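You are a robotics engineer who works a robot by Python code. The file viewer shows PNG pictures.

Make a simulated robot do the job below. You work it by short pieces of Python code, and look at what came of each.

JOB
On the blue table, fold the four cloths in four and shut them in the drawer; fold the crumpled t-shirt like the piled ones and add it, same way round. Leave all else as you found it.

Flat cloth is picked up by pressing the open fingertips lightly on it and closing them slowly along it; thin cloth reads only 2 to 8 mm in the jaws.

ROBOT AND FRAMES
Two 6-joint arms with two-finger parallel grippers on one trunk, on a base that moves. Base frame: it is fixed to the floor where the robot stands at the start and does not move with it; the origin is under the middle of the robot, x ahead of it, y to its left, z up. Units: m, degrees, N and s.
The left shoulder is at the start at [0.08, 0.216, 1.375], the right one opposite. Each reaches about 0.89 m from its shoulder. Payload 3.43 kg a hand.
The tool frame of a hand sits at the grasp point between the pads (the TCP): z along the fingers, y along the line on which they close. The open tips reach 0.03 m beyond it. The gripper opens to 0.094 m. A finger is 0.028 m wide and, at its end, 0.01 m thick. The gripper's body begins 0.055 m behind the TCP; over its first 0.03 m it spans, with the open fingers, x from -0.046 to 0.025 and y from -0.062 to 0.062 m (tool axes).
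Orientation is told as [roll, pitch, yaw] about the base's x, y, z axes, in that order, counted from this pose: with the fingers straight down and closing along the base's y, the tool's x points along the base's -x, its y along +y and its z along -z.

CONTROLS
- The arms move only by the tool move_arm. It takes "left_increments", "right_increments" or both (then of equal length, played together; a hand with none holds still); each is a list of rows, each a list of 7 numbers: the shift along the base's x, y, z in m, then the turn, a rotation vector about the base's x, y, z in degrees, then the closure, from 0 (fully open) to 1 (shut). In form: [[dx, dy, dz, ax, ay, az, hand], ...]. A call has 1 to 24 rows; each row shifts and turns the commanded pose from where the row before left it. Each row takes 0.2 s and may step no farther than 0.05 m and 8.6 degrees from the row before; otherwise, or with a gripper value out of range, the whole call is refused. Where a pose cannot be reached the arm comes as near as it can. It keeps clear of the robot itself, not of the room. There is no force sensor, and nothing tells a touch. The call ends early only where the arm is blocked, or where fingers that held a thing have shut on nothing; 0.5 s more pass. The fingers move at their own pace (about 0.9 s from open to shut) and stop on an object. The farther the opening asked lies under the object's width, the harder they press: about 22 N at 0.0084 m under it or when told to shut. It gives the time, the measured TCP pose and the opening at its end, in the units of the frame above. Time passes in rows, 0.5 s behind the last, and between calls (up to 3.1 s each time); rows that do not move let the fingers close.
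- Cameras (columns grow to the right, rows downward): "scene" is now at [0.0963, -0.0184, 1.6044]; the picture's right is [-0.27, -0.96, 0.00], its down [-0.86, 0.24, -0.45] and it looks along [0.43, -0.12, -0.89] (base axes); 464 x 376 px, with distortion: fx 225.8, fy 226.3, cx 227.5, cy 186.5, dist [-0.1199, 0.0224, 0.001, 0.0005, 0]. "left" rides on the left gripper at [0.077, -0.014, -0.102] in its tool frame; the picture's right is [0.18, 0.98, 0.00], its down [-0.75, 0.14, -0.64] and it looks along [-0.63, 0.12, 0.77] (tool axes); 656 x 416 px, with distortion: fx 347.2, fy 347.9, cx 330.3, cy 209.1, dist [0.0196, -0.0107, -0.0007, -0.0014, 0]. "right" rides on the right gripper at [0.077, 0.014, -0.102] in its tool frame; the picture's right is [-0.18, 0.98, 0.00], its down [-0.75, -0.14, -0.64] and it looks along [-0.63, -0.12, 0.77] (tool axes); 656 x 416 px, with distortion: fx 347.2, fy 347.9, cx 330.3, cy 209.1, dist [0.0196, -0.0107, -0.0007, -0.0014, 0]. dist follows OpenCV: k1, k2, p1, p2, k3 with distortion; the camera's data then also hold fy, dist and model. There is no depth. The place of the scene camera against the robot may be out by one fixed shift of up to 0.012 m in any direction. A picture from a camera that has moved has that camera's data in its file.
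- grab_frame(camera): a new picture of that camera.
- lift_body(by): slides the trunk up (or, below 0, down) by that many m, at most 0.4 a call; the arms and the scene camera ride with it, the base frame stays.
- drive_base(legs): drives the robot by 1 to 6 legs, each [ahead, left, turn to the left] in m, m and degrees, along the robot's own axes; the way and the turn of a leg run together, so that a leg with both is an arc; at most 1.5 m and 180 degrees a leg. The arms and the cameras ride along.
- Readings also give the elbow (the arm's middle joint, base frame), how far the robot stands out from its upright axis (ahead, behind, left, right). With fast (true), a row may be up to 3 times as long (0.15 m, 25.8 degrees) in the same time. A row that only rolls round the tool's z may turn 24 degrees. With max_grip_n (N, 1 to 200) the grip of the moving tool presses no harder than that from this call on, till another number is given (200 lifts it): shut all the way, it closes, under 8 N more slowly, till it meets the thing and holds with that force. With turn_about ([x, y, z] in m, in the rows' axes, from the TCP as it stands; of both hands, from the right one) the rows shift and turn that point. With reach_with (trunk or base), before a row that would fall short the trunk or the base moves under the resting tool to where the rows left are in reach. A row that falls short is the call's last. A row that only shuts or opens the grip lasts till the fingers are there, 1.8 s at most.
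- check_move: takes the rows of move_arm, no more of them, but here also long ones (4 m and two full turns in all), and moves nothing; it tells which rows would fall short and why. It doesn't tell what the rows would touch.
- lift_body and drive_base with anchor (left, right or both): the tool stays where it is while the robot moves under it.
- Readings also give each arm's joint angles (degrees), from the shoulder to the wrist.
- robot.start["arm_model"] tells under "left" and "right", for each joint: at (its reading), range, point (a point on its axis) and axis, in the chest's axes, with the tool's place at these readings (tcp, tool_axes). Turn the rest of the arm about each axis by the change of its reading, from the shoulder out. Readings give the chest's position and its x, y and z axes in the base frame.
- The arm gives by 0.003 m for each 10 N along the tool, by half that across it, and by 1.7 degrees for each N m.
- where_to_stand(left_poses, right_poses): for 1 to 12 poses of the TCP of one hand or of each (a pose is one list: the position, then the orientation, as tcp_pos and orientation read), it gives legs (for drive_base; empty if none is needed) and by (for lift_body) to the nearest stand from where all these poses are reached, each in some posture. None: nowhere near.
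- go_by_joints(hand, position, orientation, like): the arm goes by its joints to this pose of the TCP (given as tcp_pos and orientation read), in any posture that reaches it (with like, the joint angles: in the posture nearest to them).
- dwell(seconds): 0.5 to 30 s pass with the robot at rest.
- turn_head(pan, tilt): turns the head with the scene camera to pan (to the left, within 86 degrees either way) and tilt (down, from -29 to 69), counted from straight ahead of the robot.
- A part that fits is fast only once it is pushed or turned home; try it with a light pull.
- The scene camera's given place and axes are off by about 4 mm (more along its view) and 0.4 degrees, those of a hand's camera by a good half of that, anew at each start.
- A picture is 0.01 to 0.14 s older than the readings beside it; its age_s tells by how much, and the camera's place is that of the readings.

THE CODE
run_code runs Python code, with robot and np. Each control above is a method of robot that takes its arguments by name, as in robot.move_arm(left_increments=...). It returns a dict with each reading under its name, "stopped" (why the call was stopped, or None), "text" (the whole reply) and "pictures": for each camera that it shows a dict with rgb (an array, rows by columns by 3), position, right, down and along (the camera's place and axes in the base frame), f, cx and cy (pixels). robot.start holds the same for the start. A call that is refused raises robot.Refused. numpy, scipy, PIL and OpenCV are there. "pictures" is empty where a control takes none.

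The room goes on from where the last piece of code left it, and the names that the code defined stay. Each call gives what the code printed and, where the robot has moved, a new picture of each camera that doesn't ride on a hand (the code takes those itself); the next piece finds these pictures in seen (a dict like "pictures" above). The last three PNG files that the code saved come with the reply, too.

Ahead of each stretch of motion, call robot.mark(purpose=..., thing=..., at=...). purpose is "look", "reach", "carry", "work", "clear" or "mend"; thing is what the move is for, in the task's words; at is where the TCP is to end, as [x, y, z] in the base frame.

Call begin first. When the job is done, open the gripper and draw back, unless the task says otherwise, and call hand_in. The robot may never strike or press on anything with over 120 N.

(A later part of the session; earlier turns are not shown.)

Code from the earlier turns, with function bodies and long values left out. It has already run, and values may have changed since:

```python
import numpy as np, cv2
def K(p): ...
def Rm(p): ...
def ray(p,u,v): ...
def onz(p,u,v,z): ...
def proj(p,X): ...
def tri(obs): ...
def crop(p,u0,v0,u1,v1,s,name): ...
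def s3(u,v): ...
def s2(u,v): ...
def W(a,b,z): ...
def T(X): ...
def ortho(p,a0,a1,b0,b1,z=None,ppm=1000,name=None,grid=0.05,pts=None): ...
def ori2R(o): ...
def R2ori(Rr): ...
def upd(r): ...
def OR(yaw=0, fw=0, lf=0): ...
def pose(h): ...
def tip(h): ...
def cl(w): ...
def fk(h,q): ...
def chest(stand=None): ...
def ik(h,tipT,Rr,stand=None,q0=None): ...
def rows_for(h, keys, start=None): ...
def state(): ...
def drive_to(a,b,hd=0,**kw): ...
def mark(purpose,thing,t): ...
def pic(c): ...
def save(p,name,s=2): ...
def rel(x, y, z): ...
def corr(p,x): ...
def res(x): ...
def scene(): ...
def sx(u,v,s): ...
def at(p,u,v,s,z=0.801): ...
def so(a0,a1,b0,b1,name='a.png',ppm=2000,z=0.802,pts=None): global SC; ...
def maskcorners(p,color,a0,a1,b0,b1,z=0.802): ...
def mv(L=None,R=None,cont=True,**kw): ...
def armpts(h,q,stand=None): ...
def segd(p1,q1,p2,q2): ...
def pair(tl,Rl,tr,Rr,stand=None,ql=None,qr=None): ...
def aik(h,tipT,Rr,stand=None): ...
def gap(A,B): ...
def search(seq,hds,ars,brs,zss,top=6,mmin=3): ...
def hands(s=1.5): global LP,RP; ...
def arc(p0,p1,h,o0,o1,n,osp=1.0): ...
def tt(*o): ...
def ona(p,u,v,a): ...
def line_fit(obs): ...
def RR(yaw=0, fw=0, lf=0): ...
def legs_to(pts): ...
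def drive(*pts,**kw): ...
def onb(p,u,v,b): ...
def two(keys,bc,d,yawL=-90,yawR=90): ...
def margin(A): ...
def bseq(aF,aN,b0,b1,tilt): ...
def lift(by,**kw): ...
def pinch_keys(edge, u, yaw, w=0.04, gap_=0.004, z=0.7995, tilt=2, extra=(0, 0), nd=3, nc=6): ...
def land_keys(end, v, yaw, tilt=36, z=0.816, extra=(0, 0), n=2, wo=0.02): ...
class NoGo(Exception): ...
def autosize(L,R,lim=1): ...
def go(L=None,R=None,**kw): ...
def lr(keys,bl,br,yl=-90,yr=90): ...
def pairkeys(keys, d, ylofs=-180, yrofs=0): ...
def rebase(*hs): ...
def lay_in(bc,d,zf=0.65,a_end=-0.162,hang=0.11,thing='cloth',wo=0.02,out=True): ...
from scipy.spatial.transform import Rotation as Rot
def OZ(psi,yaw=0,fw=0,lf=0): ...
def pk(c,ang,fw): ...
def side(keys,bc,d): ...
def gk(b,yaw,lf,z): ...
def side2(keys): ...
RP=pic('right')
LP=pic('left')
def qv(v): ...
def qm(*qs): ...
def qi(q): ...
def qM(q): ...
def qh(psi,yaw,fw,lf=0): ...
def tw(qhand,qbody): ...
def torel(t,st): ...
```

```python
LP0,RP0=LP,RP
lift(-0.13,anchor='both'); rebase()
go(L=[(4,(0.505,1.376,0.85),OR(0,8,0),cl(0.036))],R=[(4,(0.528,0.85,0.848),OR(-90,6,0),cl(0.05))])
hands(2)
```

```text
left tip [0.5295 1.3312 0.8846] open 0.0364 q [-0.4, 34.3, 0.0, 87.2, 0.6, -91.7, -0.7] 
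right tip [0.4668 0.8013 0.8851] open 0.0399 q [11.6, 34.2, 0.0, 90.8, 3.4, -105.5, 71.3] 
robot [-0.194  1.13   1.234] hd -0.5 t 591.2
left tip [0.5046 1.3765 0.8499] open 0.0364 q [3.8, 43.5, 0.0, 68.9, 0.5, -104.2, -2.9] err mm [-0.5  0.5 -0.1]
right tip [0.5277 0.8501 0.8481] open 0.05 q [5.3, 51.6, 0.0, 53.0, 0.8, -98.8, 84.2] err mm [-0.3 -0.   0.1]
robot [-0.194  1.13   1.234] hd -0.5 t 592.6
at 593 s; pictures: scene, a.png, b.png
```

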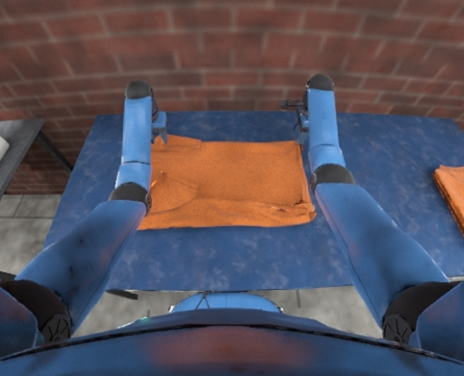

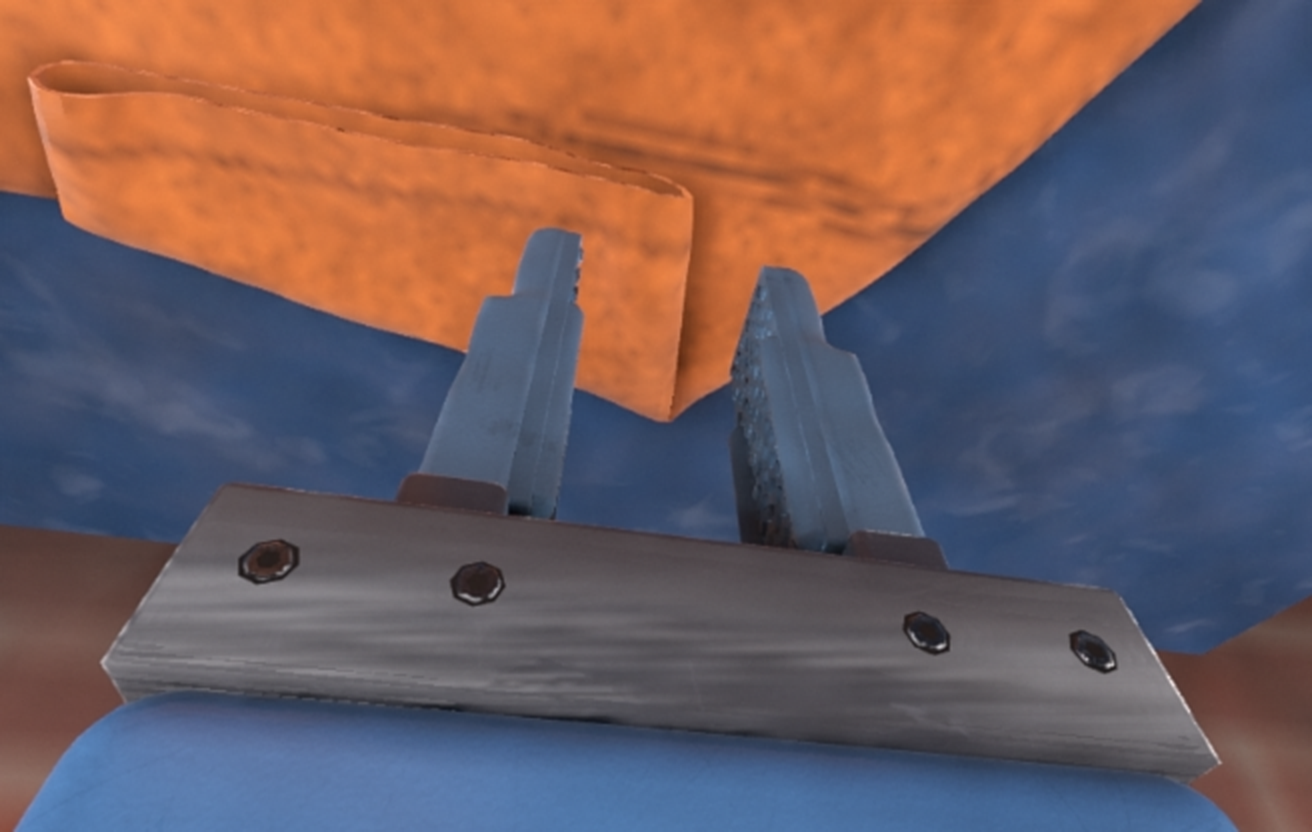

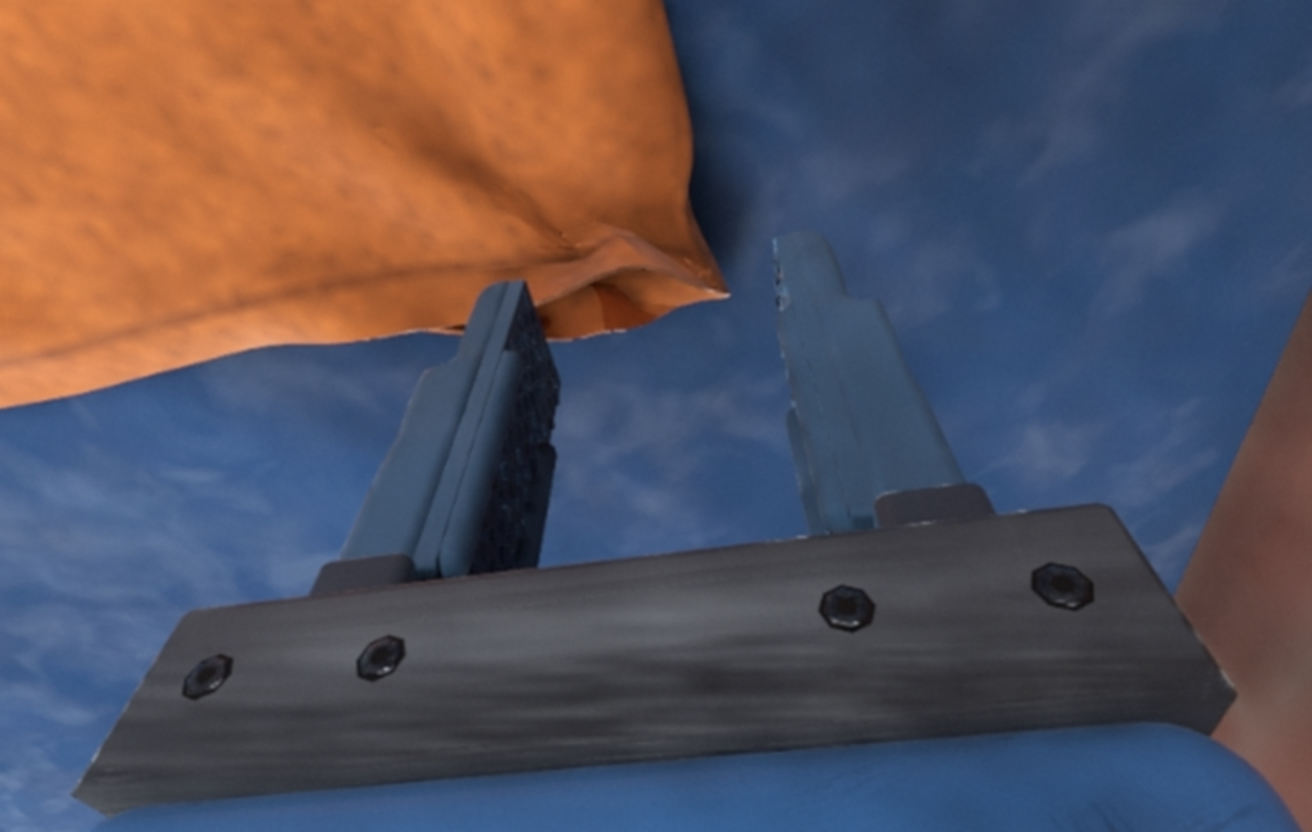

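```python
tt((LP0,632,167,1.5),(LP,668,421,2))
tt((LP0,197,8,1.5),(LP,63,215,2))
for nm,u,v,z in [('flap corner',692,196,0.809),('flap edge',686,280,0.809),('hem',600,180,0.808),('low corner',30,78,0.81)]: print(nm,np.round(at(LP,u,v,2,z),3))
tt((RP0,627,30,1.5),(RP,730,296,2))
tt((RP0,565,52,1.5),(RP,625,332,2))
for nm,u,v,z in [('side',692,160,0.808),('side',665,0,0.808),('top lip',630,232,0.82),('hem',420,331,0.804)]: print(nm,np.round(at(RP,u,v,2,z),3))
p=scene(); print(np.round(at(p,201.5,143,1,0.808),3))
```

```text
[0.5796 1.3919 0.8155] [array([ 0.1, -0.2]), array([-0.1,  0.2])]
[0.5342 1.227  0.8165] [array([ 0.3, -0.7]), array([-0.5,  0.7])]
flap corner [0.501 1.383 0.809]
flap edge [0.527 1.387 0.809]
hem [0.502 1.36  0.808]
low corner [0.502 1.23  0.81 ]
[0.5461 0.8304 0.8166] [array([0.1, 0.2]), array([-0.1, -0.2])]
[0.5169 0.8285 0.8218] [array([-0.9, -1.5]), array([1.1, 1.4])]
side [0.542 0.865 0.808]
side [0.542 0.9   0.808]
top lip [0.524 0.856 0.82 ]
hem [0.458 0.833 0.804]
[0.527 1.224 0.808]
at 593 s; pictures: none, as the robot has not moved
```

```python
mark('reach','t-shirt',(0.516,1.36,0.806))
go(L=[(3,(0.517,1.373,0.812),OR(0,3,-4),cl(0.036)),(1,(0.517,1.373,0.8062),None,None),(1,(0.517,1.373,0.8056),None,None),(7,(0.517,1.360,0.8056),None,1.0)],
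   R=[(3,(0.529,0.846,0.812),OR(-90,3,0),cl(0.046)),(1,(0.529,0.846,0.8042),None,None),(1,(0.529,0.846,0.8035),None,None),(7,(0.514,0.846,0.8035),None,1.0)])
mark('work','t-shirt',(0.26,1.33,0.82))
lift(0.035); rebase()
hands(2)
```

```text
left tip [0.5171 1.3599 0.8057] open 0.0042 q [3.6, 49.2, 0.0, 50.2, 4.3, -96.6, -2.5] err mm [ 0.1 -0.1  0.1]
right tip [0.5144 0.8468 0.804 ] open 0.0073 q [5.6, 50.5, 0.0, 47.4, 0.4, -95.1, 83.8] err mm [0.4 0.7 0.5]
robot [-0.194  1.13   1.234] hd -0.5 t 595.4
left tip [0.5169 1.3598 0.8407] open 0.0042 q [3.6, 49.1, 0.0, 50.6, 4.3, -96.9, -2.4] 
right tip [0.5135 0.8462 0.8388] open 0.0038 q [5.7, 50.5, 0.0, 47.8, 0.4, -95.5, 83.7] 
robot [-0.195  1.13   1.266] hd -0.5 t 597.0
at 597 s; pictures: scene, a.png, b.png
```

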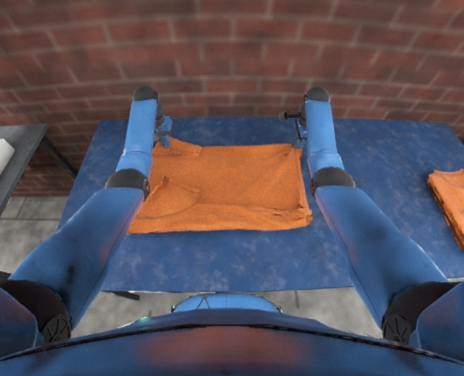

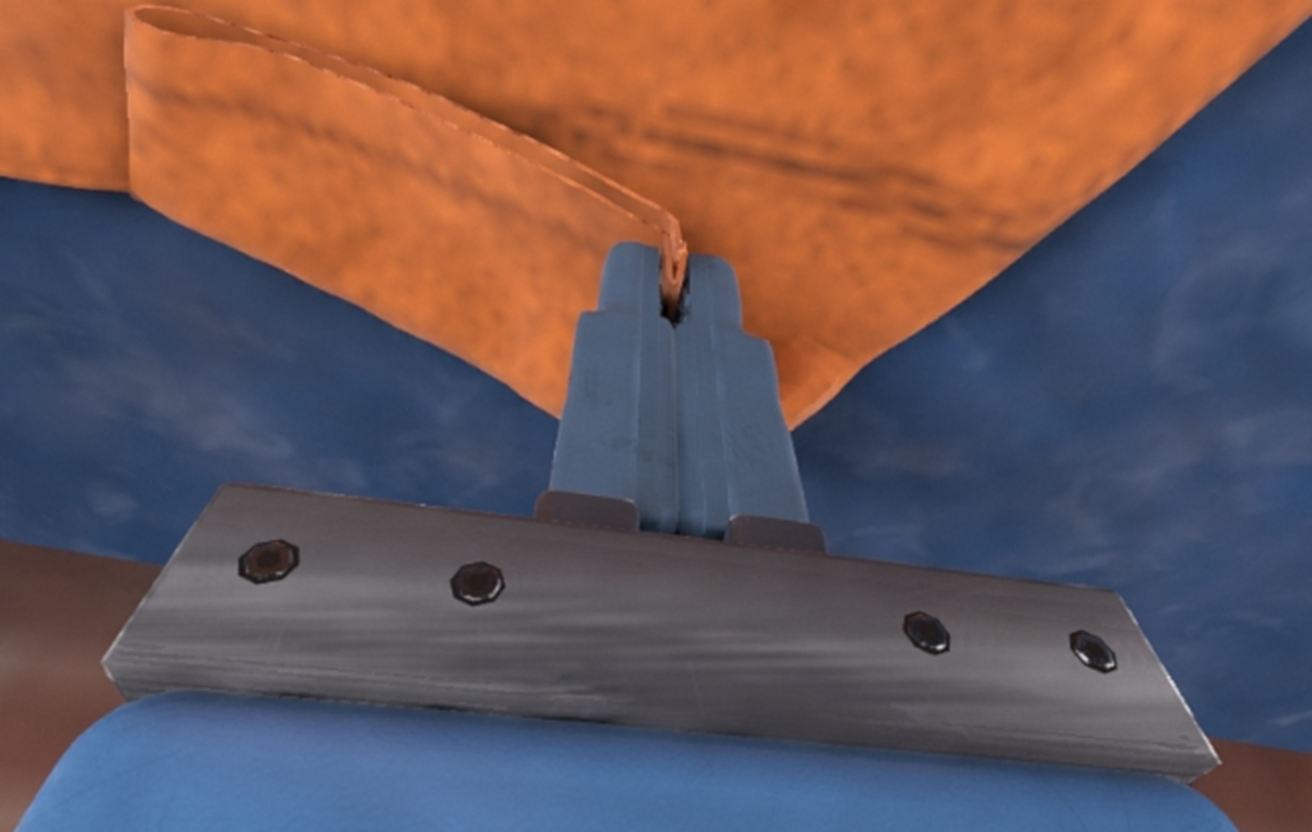

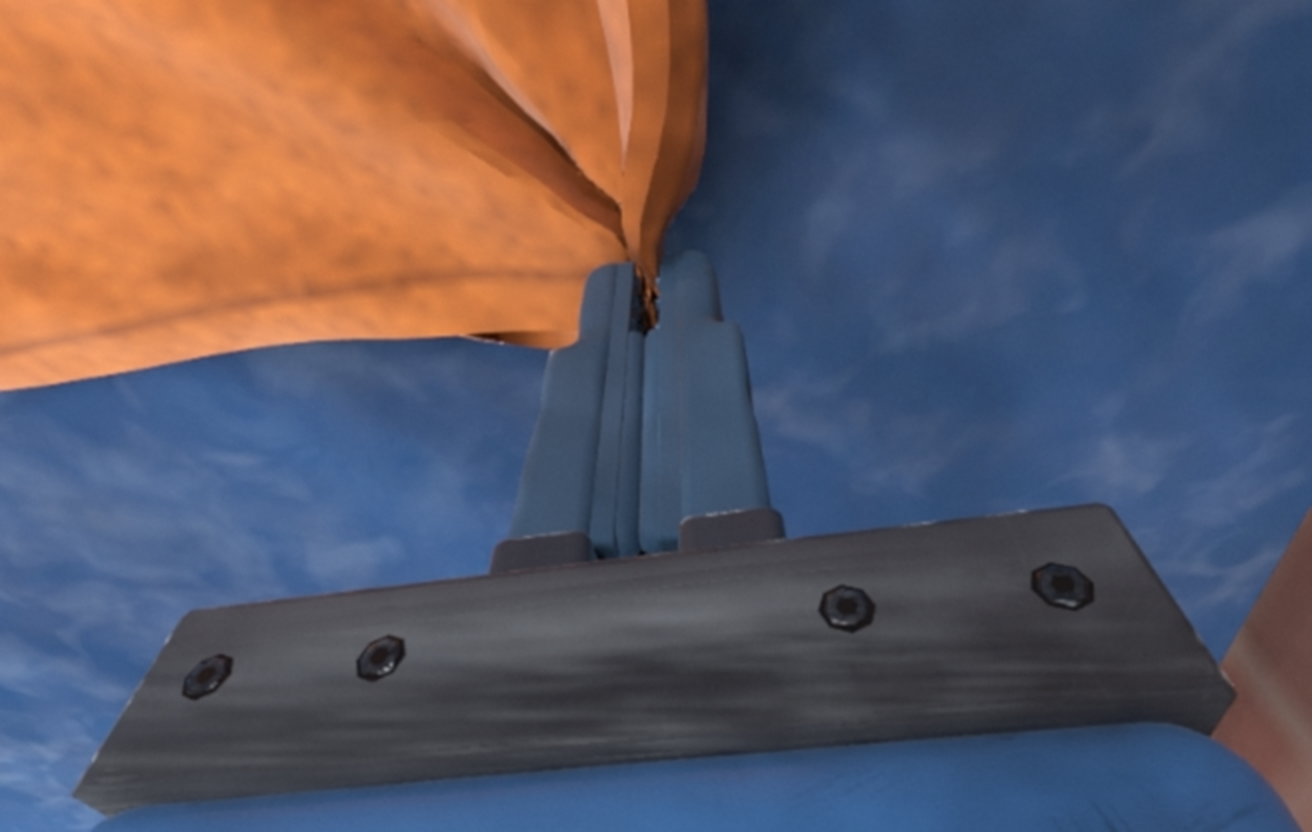

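```python
go(L=[(3,(0.455,1.35,0.895),OR(0,22,-2),None),(3,(0.37,1.342,0.905),OR(0,26,0),None),(3,(0.305,1.336,0.868),OR(0,24,0),None),(2,(0.282,1.334,0.836),OR(0,20,0),None)],
   R=[(3,(0.478,0.845,0.852),OR(-90,10,0),None),(3,(0.435,0.844,0.856),OR(-90,20,0),None),(3,(0.402,0.844,0.842),OR(-90,28,0),None),(2,(0.39,0.844,0.828),OR(-90,33,0),None)])
hands(1.5)
so(0.0,0.65,0.7,1.7,'s.png',1200,z=0.81)
```

```text
left tip [0.282  1.3339 0.8353] open 0.0042 q [-1.4, -0.7, 0.0, 125.8, -0.8, -105.0, 1.8] err mm [-0.1 -0.1 -0.7]
right tip [0.3899 0.8443 0.828 ] open 0.0035 q [9.8, 7.6, 0.0, 109.5, 5.7, -84.3, 80.5] err mm [-0.2  0.3 -0.1]
robot [-0.195  1.13   1.267] hd -0.5 t 599.6
at 600 s; pictures: scene, a.png, b.png, s.png
```

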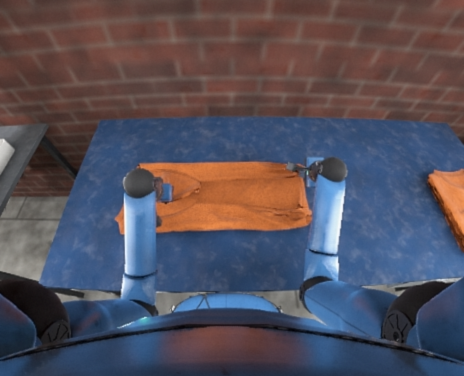

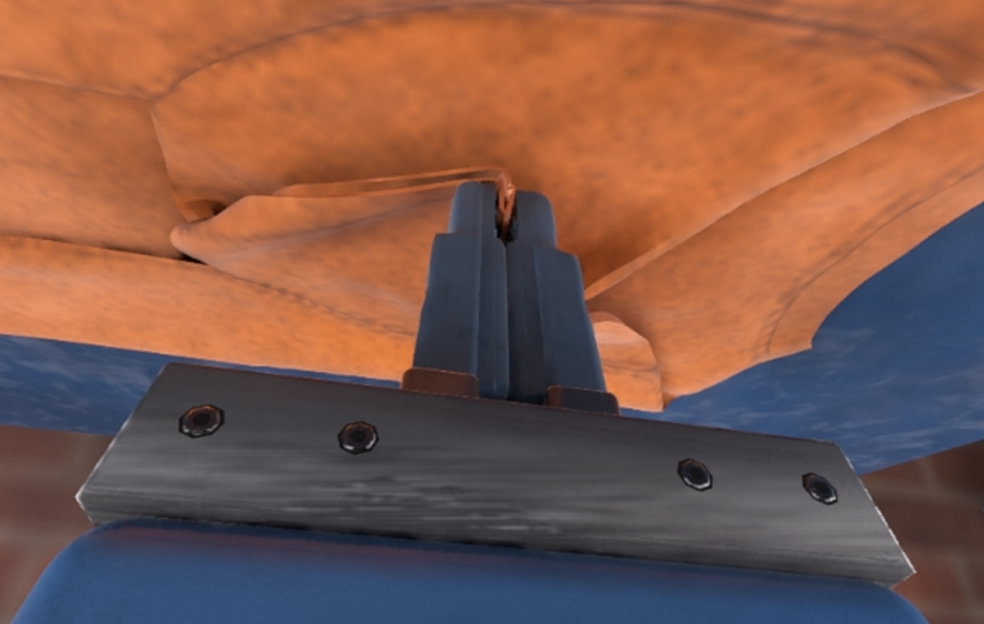

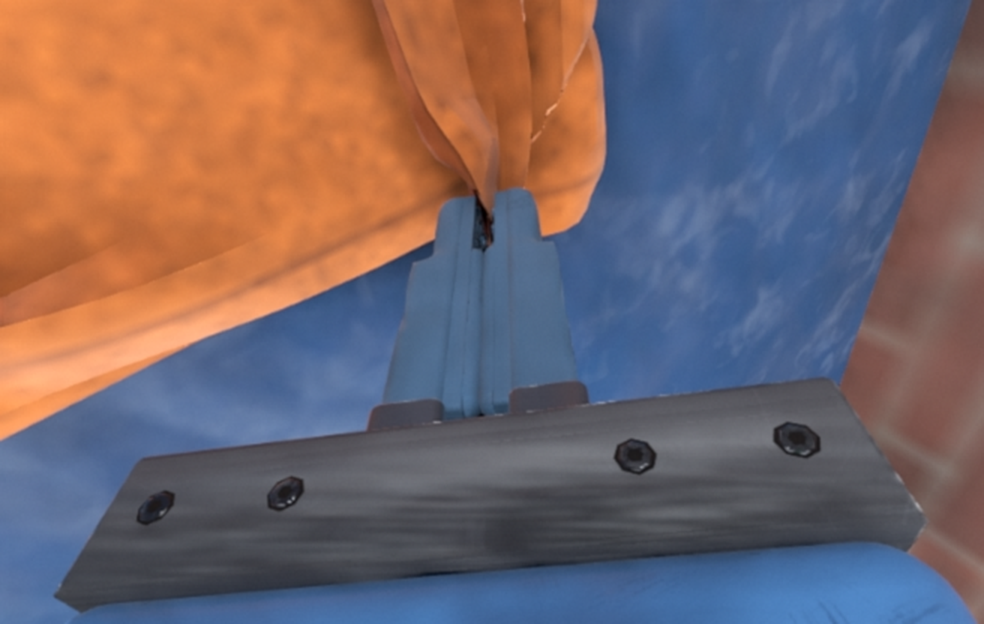

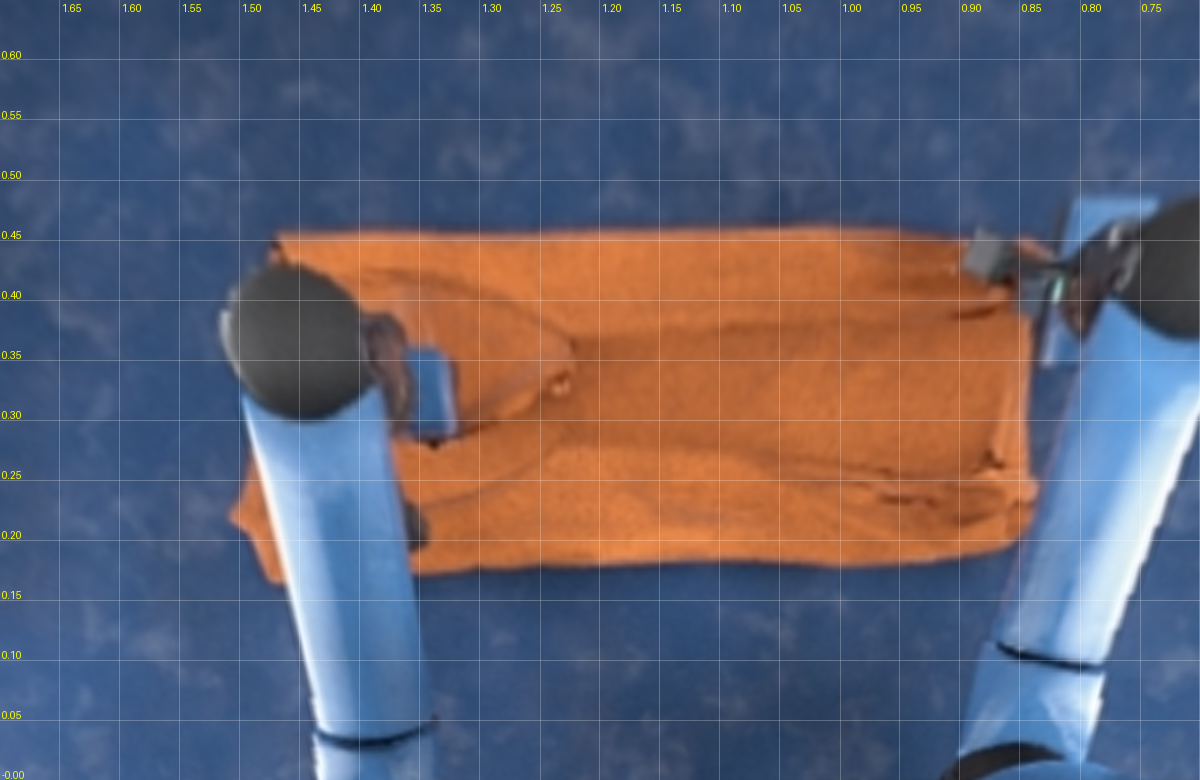

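```python
go(L=[(3,(0.250,1.333,0.822),OR(0,18,0),None)],R=[(3,(0.379,0.844,0.817),OR(-90,36,0),None)],quiet=True)
mark('clear','t-shirt',(0.24,1.36,0.88))
go(L=[(3,(0.249,1.333,0.822),None,cl(0.026)),(3,(0.228,1.345,0.85),OR(0,22,0),None)],
   R=[(3,(0.378,0.844,0.818),None,cl(0.022)),(3,(0.348,0.838,0.845),OR(-90,38,0),None)],quiet=True)
lift(0.095); rebase()
p=scene()
so(0.0,0.65,0.7,1.7,'s.png',1200,z=0.81)
hands(1.5)
```

```text
left tip [0.2281 1.3456 0.9436] open 0.0255 q [0.8, -9.4, 0.0, 136.7, 0.2, -105.3, -0.1] 
right tip [0.3484 0.8383 0.9385] open 0.0224 q [12.6, -0.5, 0.0, 120.0, 8.2, -82.1, 78.3] 
robot [-0.194  1.13   1.362] hd -0.5 t 605.0
at 605 s; pictures: scene, s.png, a.png, b.png
```

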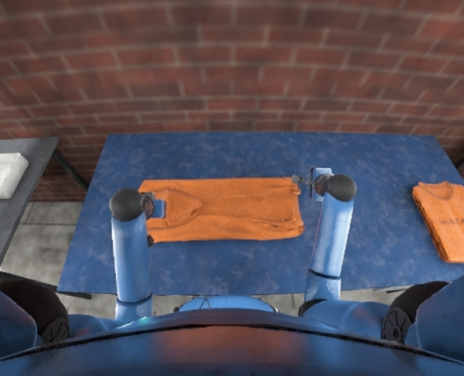

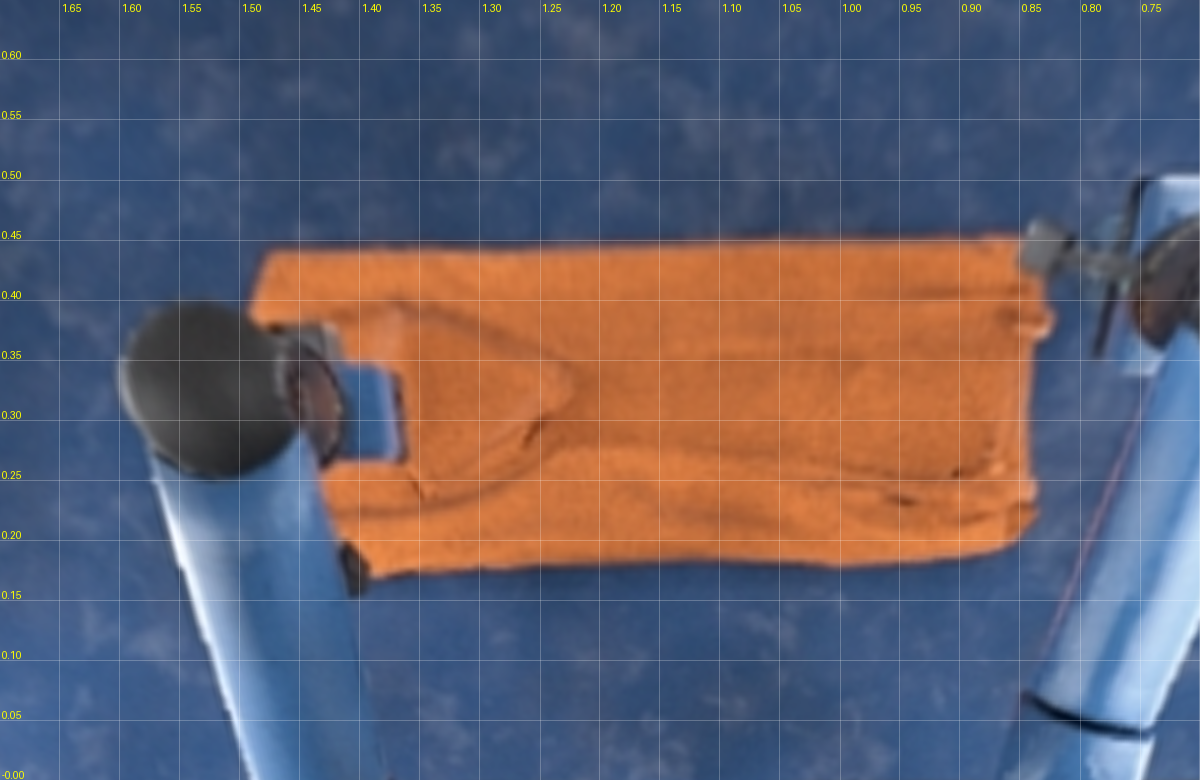

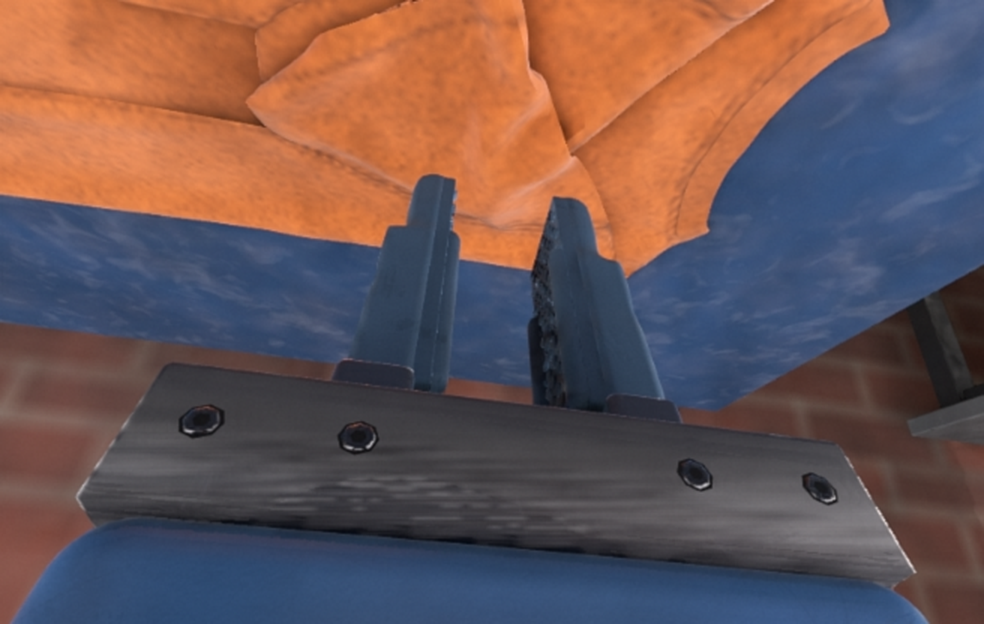

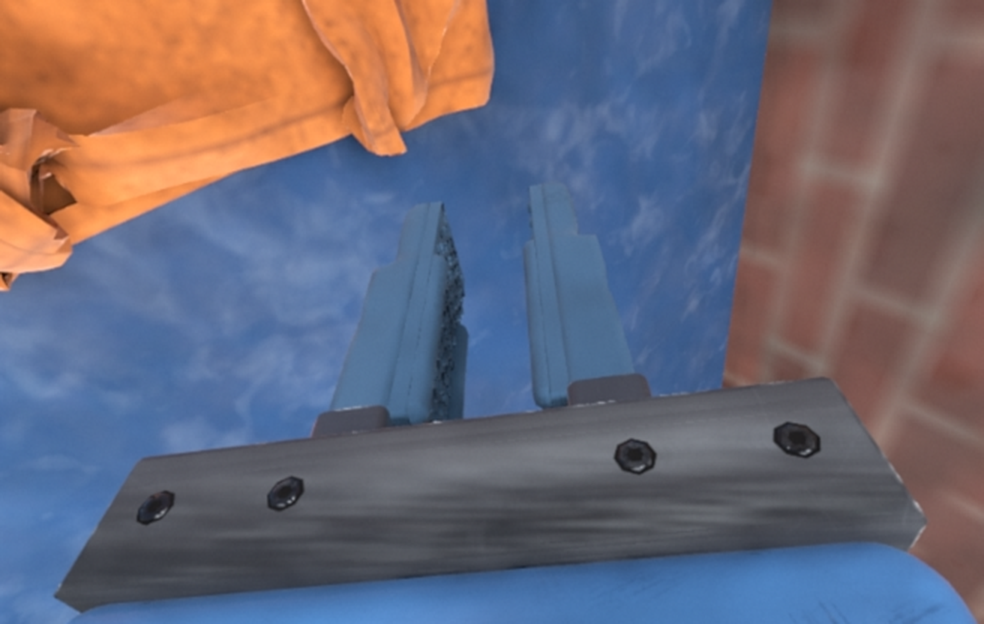

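```python
def chk(st,items):
    out=[]
    for (tl,Rl),(tr,Rr) in items:
        A=aik('left',tl,Rl,stand=st);B=aik('right',tr,Rr,stand=st)
        out.append((None if A is None else round(margin(A)),None if B is None else round(margin(B)),None if A is None or B is None else round(gap(A,B),2)))
    return out
aF,aN=0.423,0.226
for hd in (-35,-45,-55):
  for sb in (1.13,1.18):
    st=(-0.195,sb,1.362,hd)
    print(hd,sb,chk(st,[(((aF,0.858,0.802),OR(-180,0,4)),((aN,0.858,0.802),OR(0,0,4))),
                        (((aF,0.93,0.93),OR(-180,16,-22)),((aN,0.93,0.93),OR(0,22,-18)))]),
          chk((-0.195,sb+0.46,1.362,hd),[(((aF-0.012,1.465,0.83),OR(-180,8,-34)),((aN-0.012,1.465,0.83),OR(0,8,-30)))]))
```

```text
-35 1.13 [(0, 18, np.float64(0.14)), (23, 8, np.float64(0.14))] [(10, -5, np.float64(0.08))]
-35 1.18 [(None, 18, None), (26, 15, np.float64(0.15))] [(15, 0, np.float64(0.1))]
-45 1.13 [(26, 20, np.float64(0.14)), (21, 1, np.float64(0.13))] [(7, -12, np.float64(0.07))]
-45 1.18 [(5, 23, np.float64(0.15)), (23, 7, np.float64(0.15))] [(13, -7, np.float64(0.09))]
-55 1.13 [(20, 11, np.float64(0.13)), (19, -6, np.float64(0.12))] [(3, -19, np.float64(0.06))]
-55 1.18 [(26, 16, np.float64(0.14)), (21, 0, np.float64(0.14))] [(9, -13, np.float64(0.08))]
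at 605 s; pictures: none, as the robot has not moved
```

```python
hd,sb=-40,1.155
print(chk((-0.195,sb,1.362,hd),[(((aF,0.858,0.802),OR(-180,0,4)),((aN,0.858,0.802),OR(0,0,4))),(((aF,0.92,0.92),OR(-180,14,-20)),((aN,0.92,0.92),OR(0,20,-16)))]),
      chk((-0.195,sb+0.51,1.362,hd),[(((aF-0.012,1.465,0.83),OR(-180,4,-32)),((aN-0.012,1.465,0.83),OR(0,2,-26)))]))
mark('reach','t-shirt',(aF,0.858,0.80))
drive((-0.195,sb,hd))
state(); rebase()
go(L=[(7,(0.36,0.95,0.91),OR(-110,16,-8),cl(0.05)),(6,(aF,0.858,0.852),OR(-180,0,3),None)],
   R=[(7,(0.13,0.74,0.91),OR(-55,22,-10),cl(0.05)),(6,(aN,0.858,0.852),OR(0,0,3),None)])
hands(2)
so(0.0,0.65,0.7,1.7,'s.png',1200,z=0.81)
```

```text
[(4, 20, np.float64(0.15)), (23, 10, np.float64(0.15))] [(18, 2, np.float64(0.11))]
left tip [0.2659 1.0462 0.9445] open 0.0255 q [0.7, -9.3, 0.0, 136.8, 0.1, -105.5, 0.0] 
right tip [0.0305 0.5815 0.9388] open 0.0224 q [12.6, -0.5, 0.0, 120.0, 8.2, -82.2, 78.3] 
robot [-0.195  1.155  1.362] hd -41.1 t 607.4
left tip [0.2659 1.0462 0.9445] open 0.0255 q [0.7, -9.3, 0.0, 136.8, 0.1, -105.5, 0.0] 
right tip [0.0305 0.5815 0.9388] open 0.0224 q [12.6, -0.5, 0.0, 120.0, 8.2, -82.2, 78.3] 
robot [-0.195  1.155  1.362] hd -41.1 t 607.4
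left tip [0.4237 0.858  0.8523] open 0.0508 q [-4.3, 43.0, 0.0, 47.3, -2.0, -92.3, -135.0] err mm [0.7 0.1 0.3]
right tip [0.2262 0.8579 0.8516] open 0.0504 q [-30.3, 26.1, 0.0, 76.6, 2.8, -103.1, -9.7] err mm [ 0.1 -0.  -0.4]
robot [-0.196  1.155  1.362] hd -41.1 t 612.4
at 612 s; pictures: scene, a.png, b.png, s.png
```

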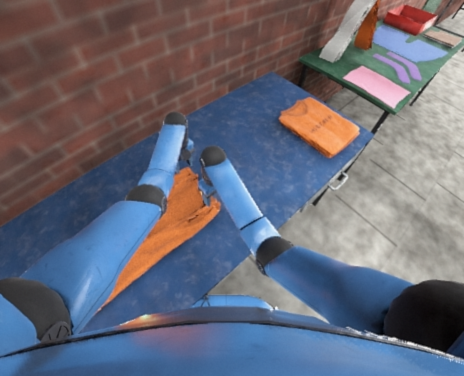

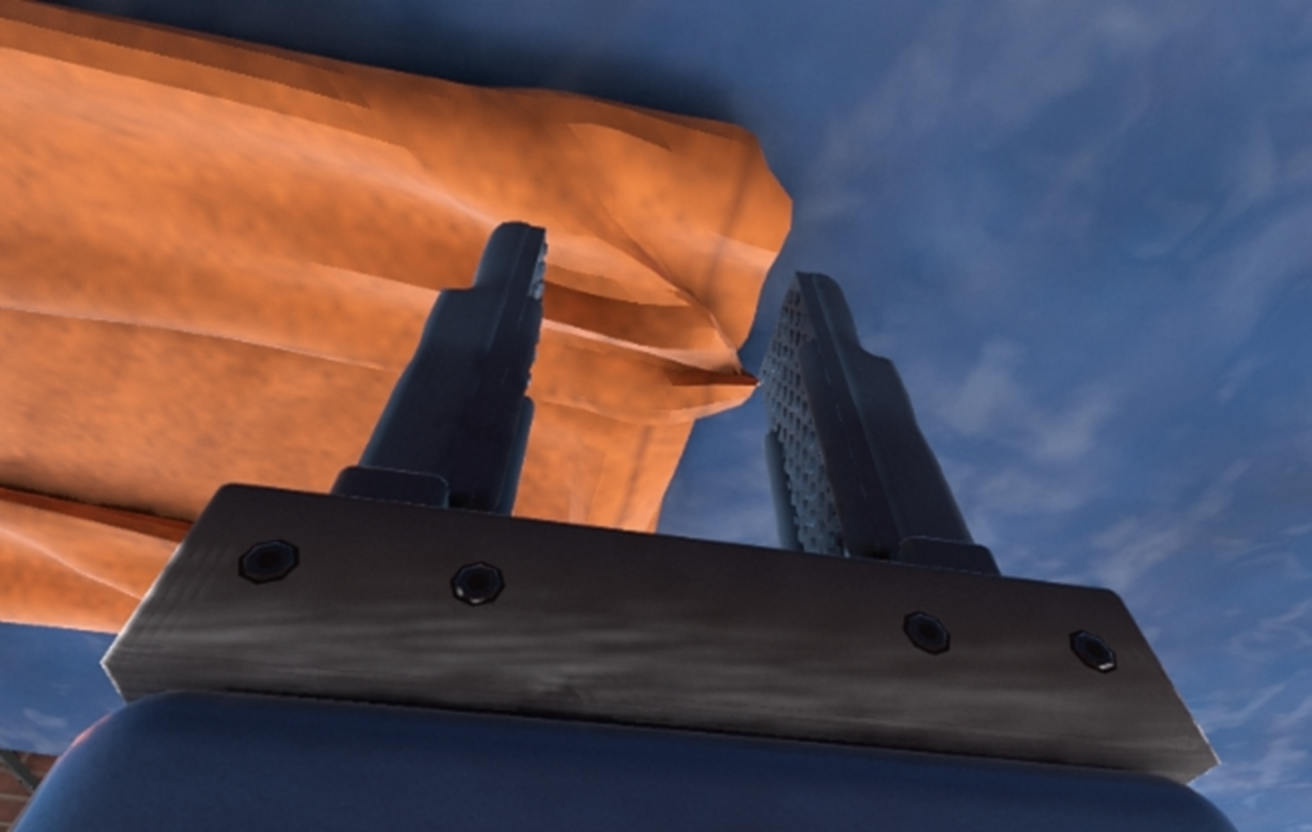

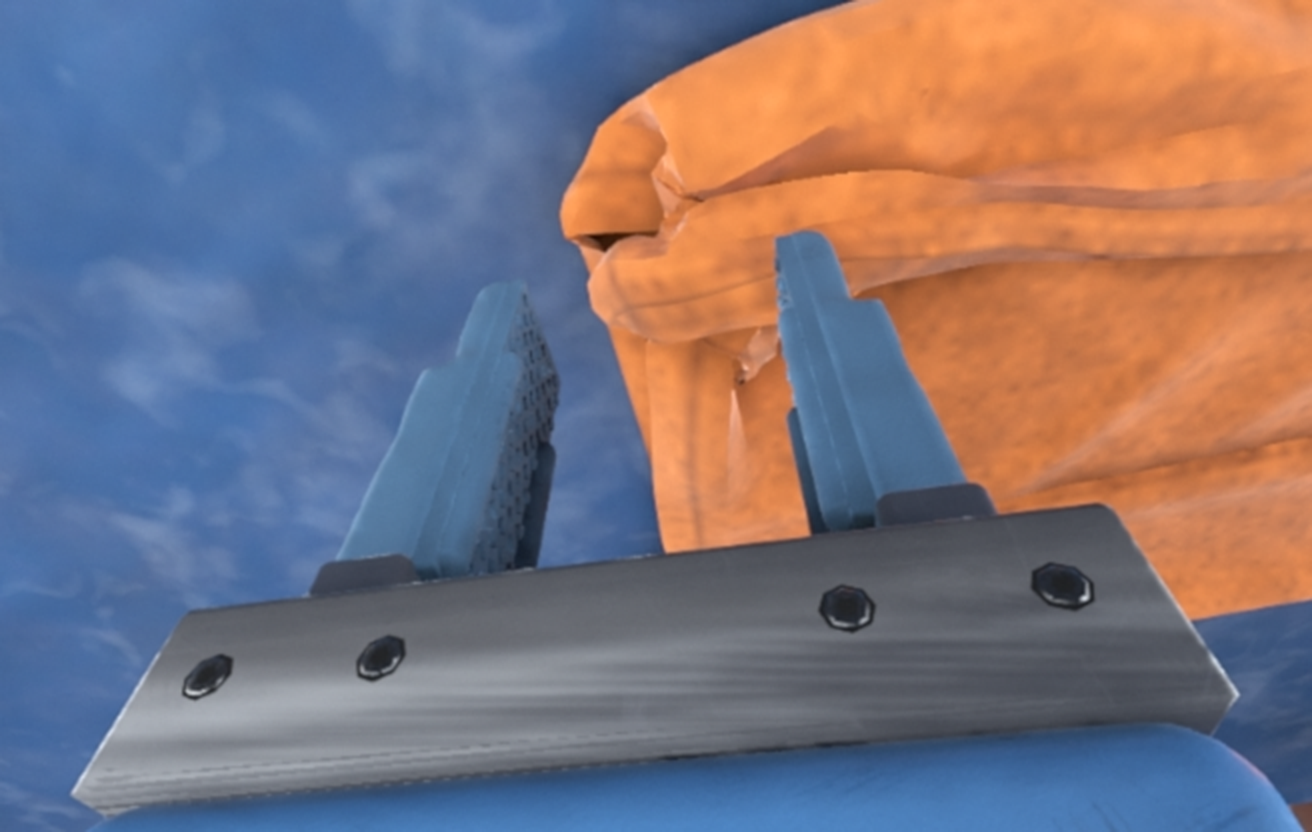

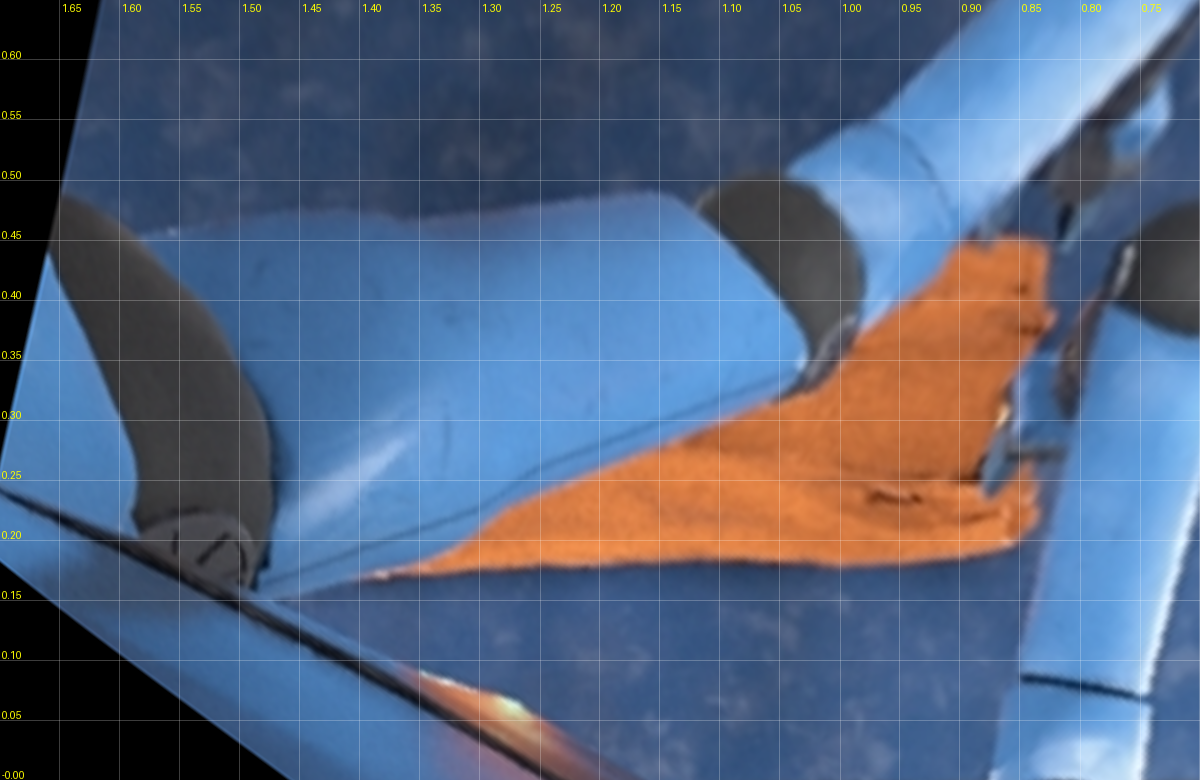

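```python
for u,v,z in [(792,210,0.812),(752,135,0.81),(748,335,0.808),(757,382,0.815),(692,430,0.804)]: print('L',np.round(at(LP,u,v,2,z),4))
for u,v,z in [(560,215,0.814),(597,128,0.812),(590,290,0.818),(585,260,0.803),(648,430,0.803)]: print('R',np.round(at(RP,u,v,2,z),4))
```

```text
L [0.4343 0.8285 0.812 ]
L [0.4496 0.843  0.81  ]
L [0.3934 0.8289 0.808 ]
L [0.3822 0.8235 0.815 ]
L [0.3504 0.8368 0.804 ]
R [0.2179 0.8357 0.814 ]
R [0.1997 0.85   0.812 ]
R [0.2381 0.8384 0.818 ]
R [0.2365 0.8369 0.803 ]
R [0.3028 0.8415 0.803 ]
at 612 s; pictures: none, as the robot has not moved
```

```python
kl,fl=pinch_keys((0.418,0.8285),(0,1),-180,w=0.052,gap_=0.004,z=0.8015,tilt=4,extra=(3,0),nc=8)
kr,fr=pinch_keys((0.228,0.8355),(0,1),0,w=0.052,gap_=0.004,z=0.8012,tilt=5,nc=8)
print(fl,fr,np.round(Rot.from_matrix(kl[0][2]@OR(-180,0,0).T).as_rotvec(degrees=True),1))
go(L=kl,R=kr)
mark('work','t-shirt',(0.41,1.47,0.83))
go(L=[(3,(fl[0],fl[1]+0.015,0.85),OR(-180,4,-4),None)],R=[(3,(fr[0],fr[1]+0.015,0.85),OR(0,4,-4),None)])
hands(2)
```

```text
[0.418  0.8725] [0.228  0.8795] [ 3.1 -3.9  0. ]
left tip [0.4186 0.872  0.8058] open 0.0063 q [-4.9, 39.8, 0.0, 44.7, -5.1, -84.9, -133.8] err mm [ 0.5 -0.5  2.3]
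right tip [0.2288 0.8785 0.8067] open 0.0073 q [-31.7, 25.8, 0.0, 68.8, 4.8, -95.1, -8.6] err mm [ 0.7 -0.9  3.5]
robot [-0.197  1.155  1.362] hd -41.1 t 615.7
left tip [0.4185 0.8885 0.8506] open 0.0059 q [-1.6, 30.8, 0.0, 68.5, 0.1, -93.8, -137.8] err mm [0.5 0.9 0.6]
right tip [0.2275 0.8946 0.8501] open 0.0066 q [-37.5, 22.3, 0.0, 82.2, -4.0, -100.2, -4.1] err mm [-0.5  0.2  0.1]
robot [-0.196  1.155  1.362] hd -41.1 t 616.9
at 617 s; pictures: scene, a.png, b.png
```

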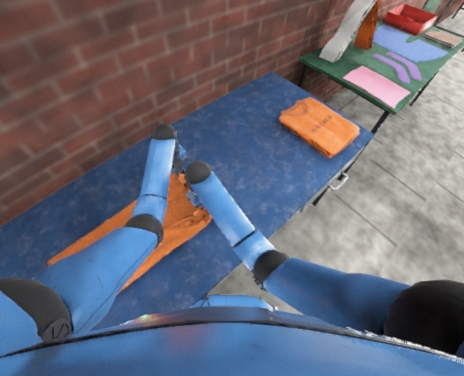

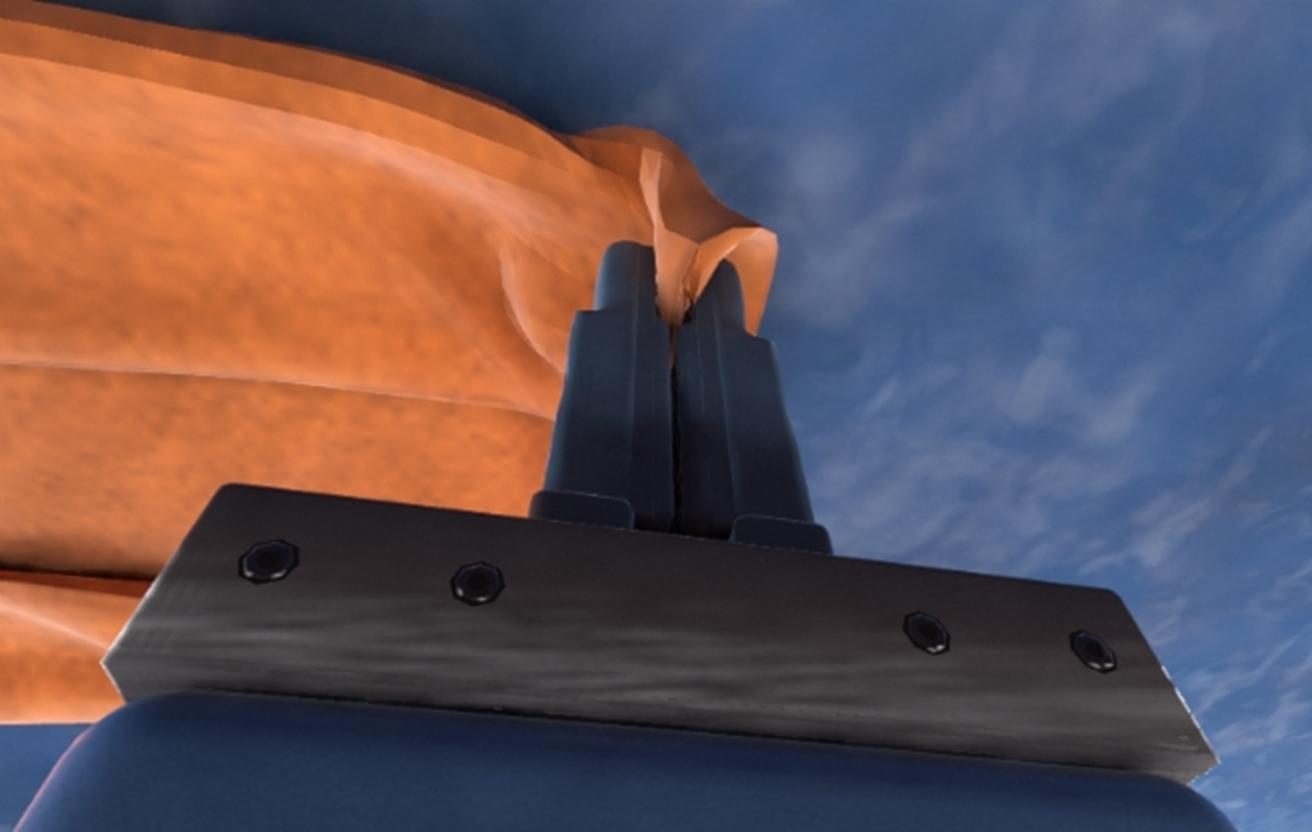

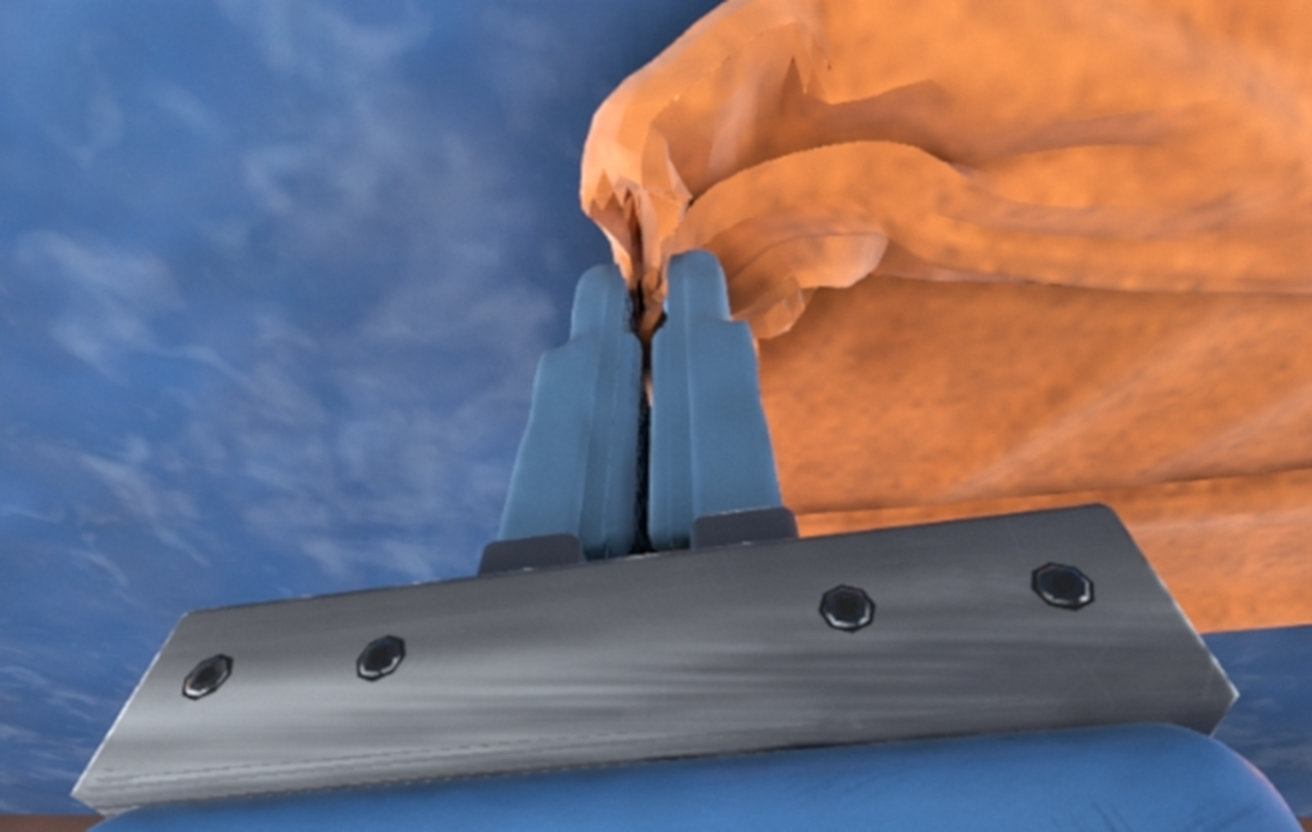

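```python
go(L=[(4,(0.416,0.925,0.928),OR(-180,14,-20),None)],R=[(4,(0.222,0.932,0.928),OR(0,22,-16),None)],quiet=True)
drive((-0.205,1.155+0.485,-41))
state(); rebase()
hands(1.5)
so(0.0,0.65,0.9,1.7,'s.png',1400,z=0.81)
```

```text
STOPPED: stopped in leg 1: the robot was blocked (the scanner: something stands in the base's way); the commanded pose is now the measured one
left tip [0.4093 1.2267 0.9282] open 0.0056 q [4.4, 17.2, 0.0, 100.7, 7.5, -94.5, -141.5] 
right tip [0.2151 1.2334 0.9282] open 0.0066 q [-48.5, 13.1, 0.0, 105.5, -18.6, -97.8, 1.9] 
robot [-0.202  1.456  1.362] hd -40.7 t 625.3
left tip [0.4093 1.2267 0.9282] open 0.0056 q [4.4, 17.2, 0.0, 100.7, 7.5, -94.5, -141.5] 
right tip [0.2151 1.2334 0.9282] open 0.0066 q [-48.5, 13.1, 0.0, 105.5, -18.6, -97.8, 1.9] 
robot [-0.202  1.456  1.362] hd -40.7 t 625.3
at 625 s; pictures: scene, a.png, b.png, s.png
```

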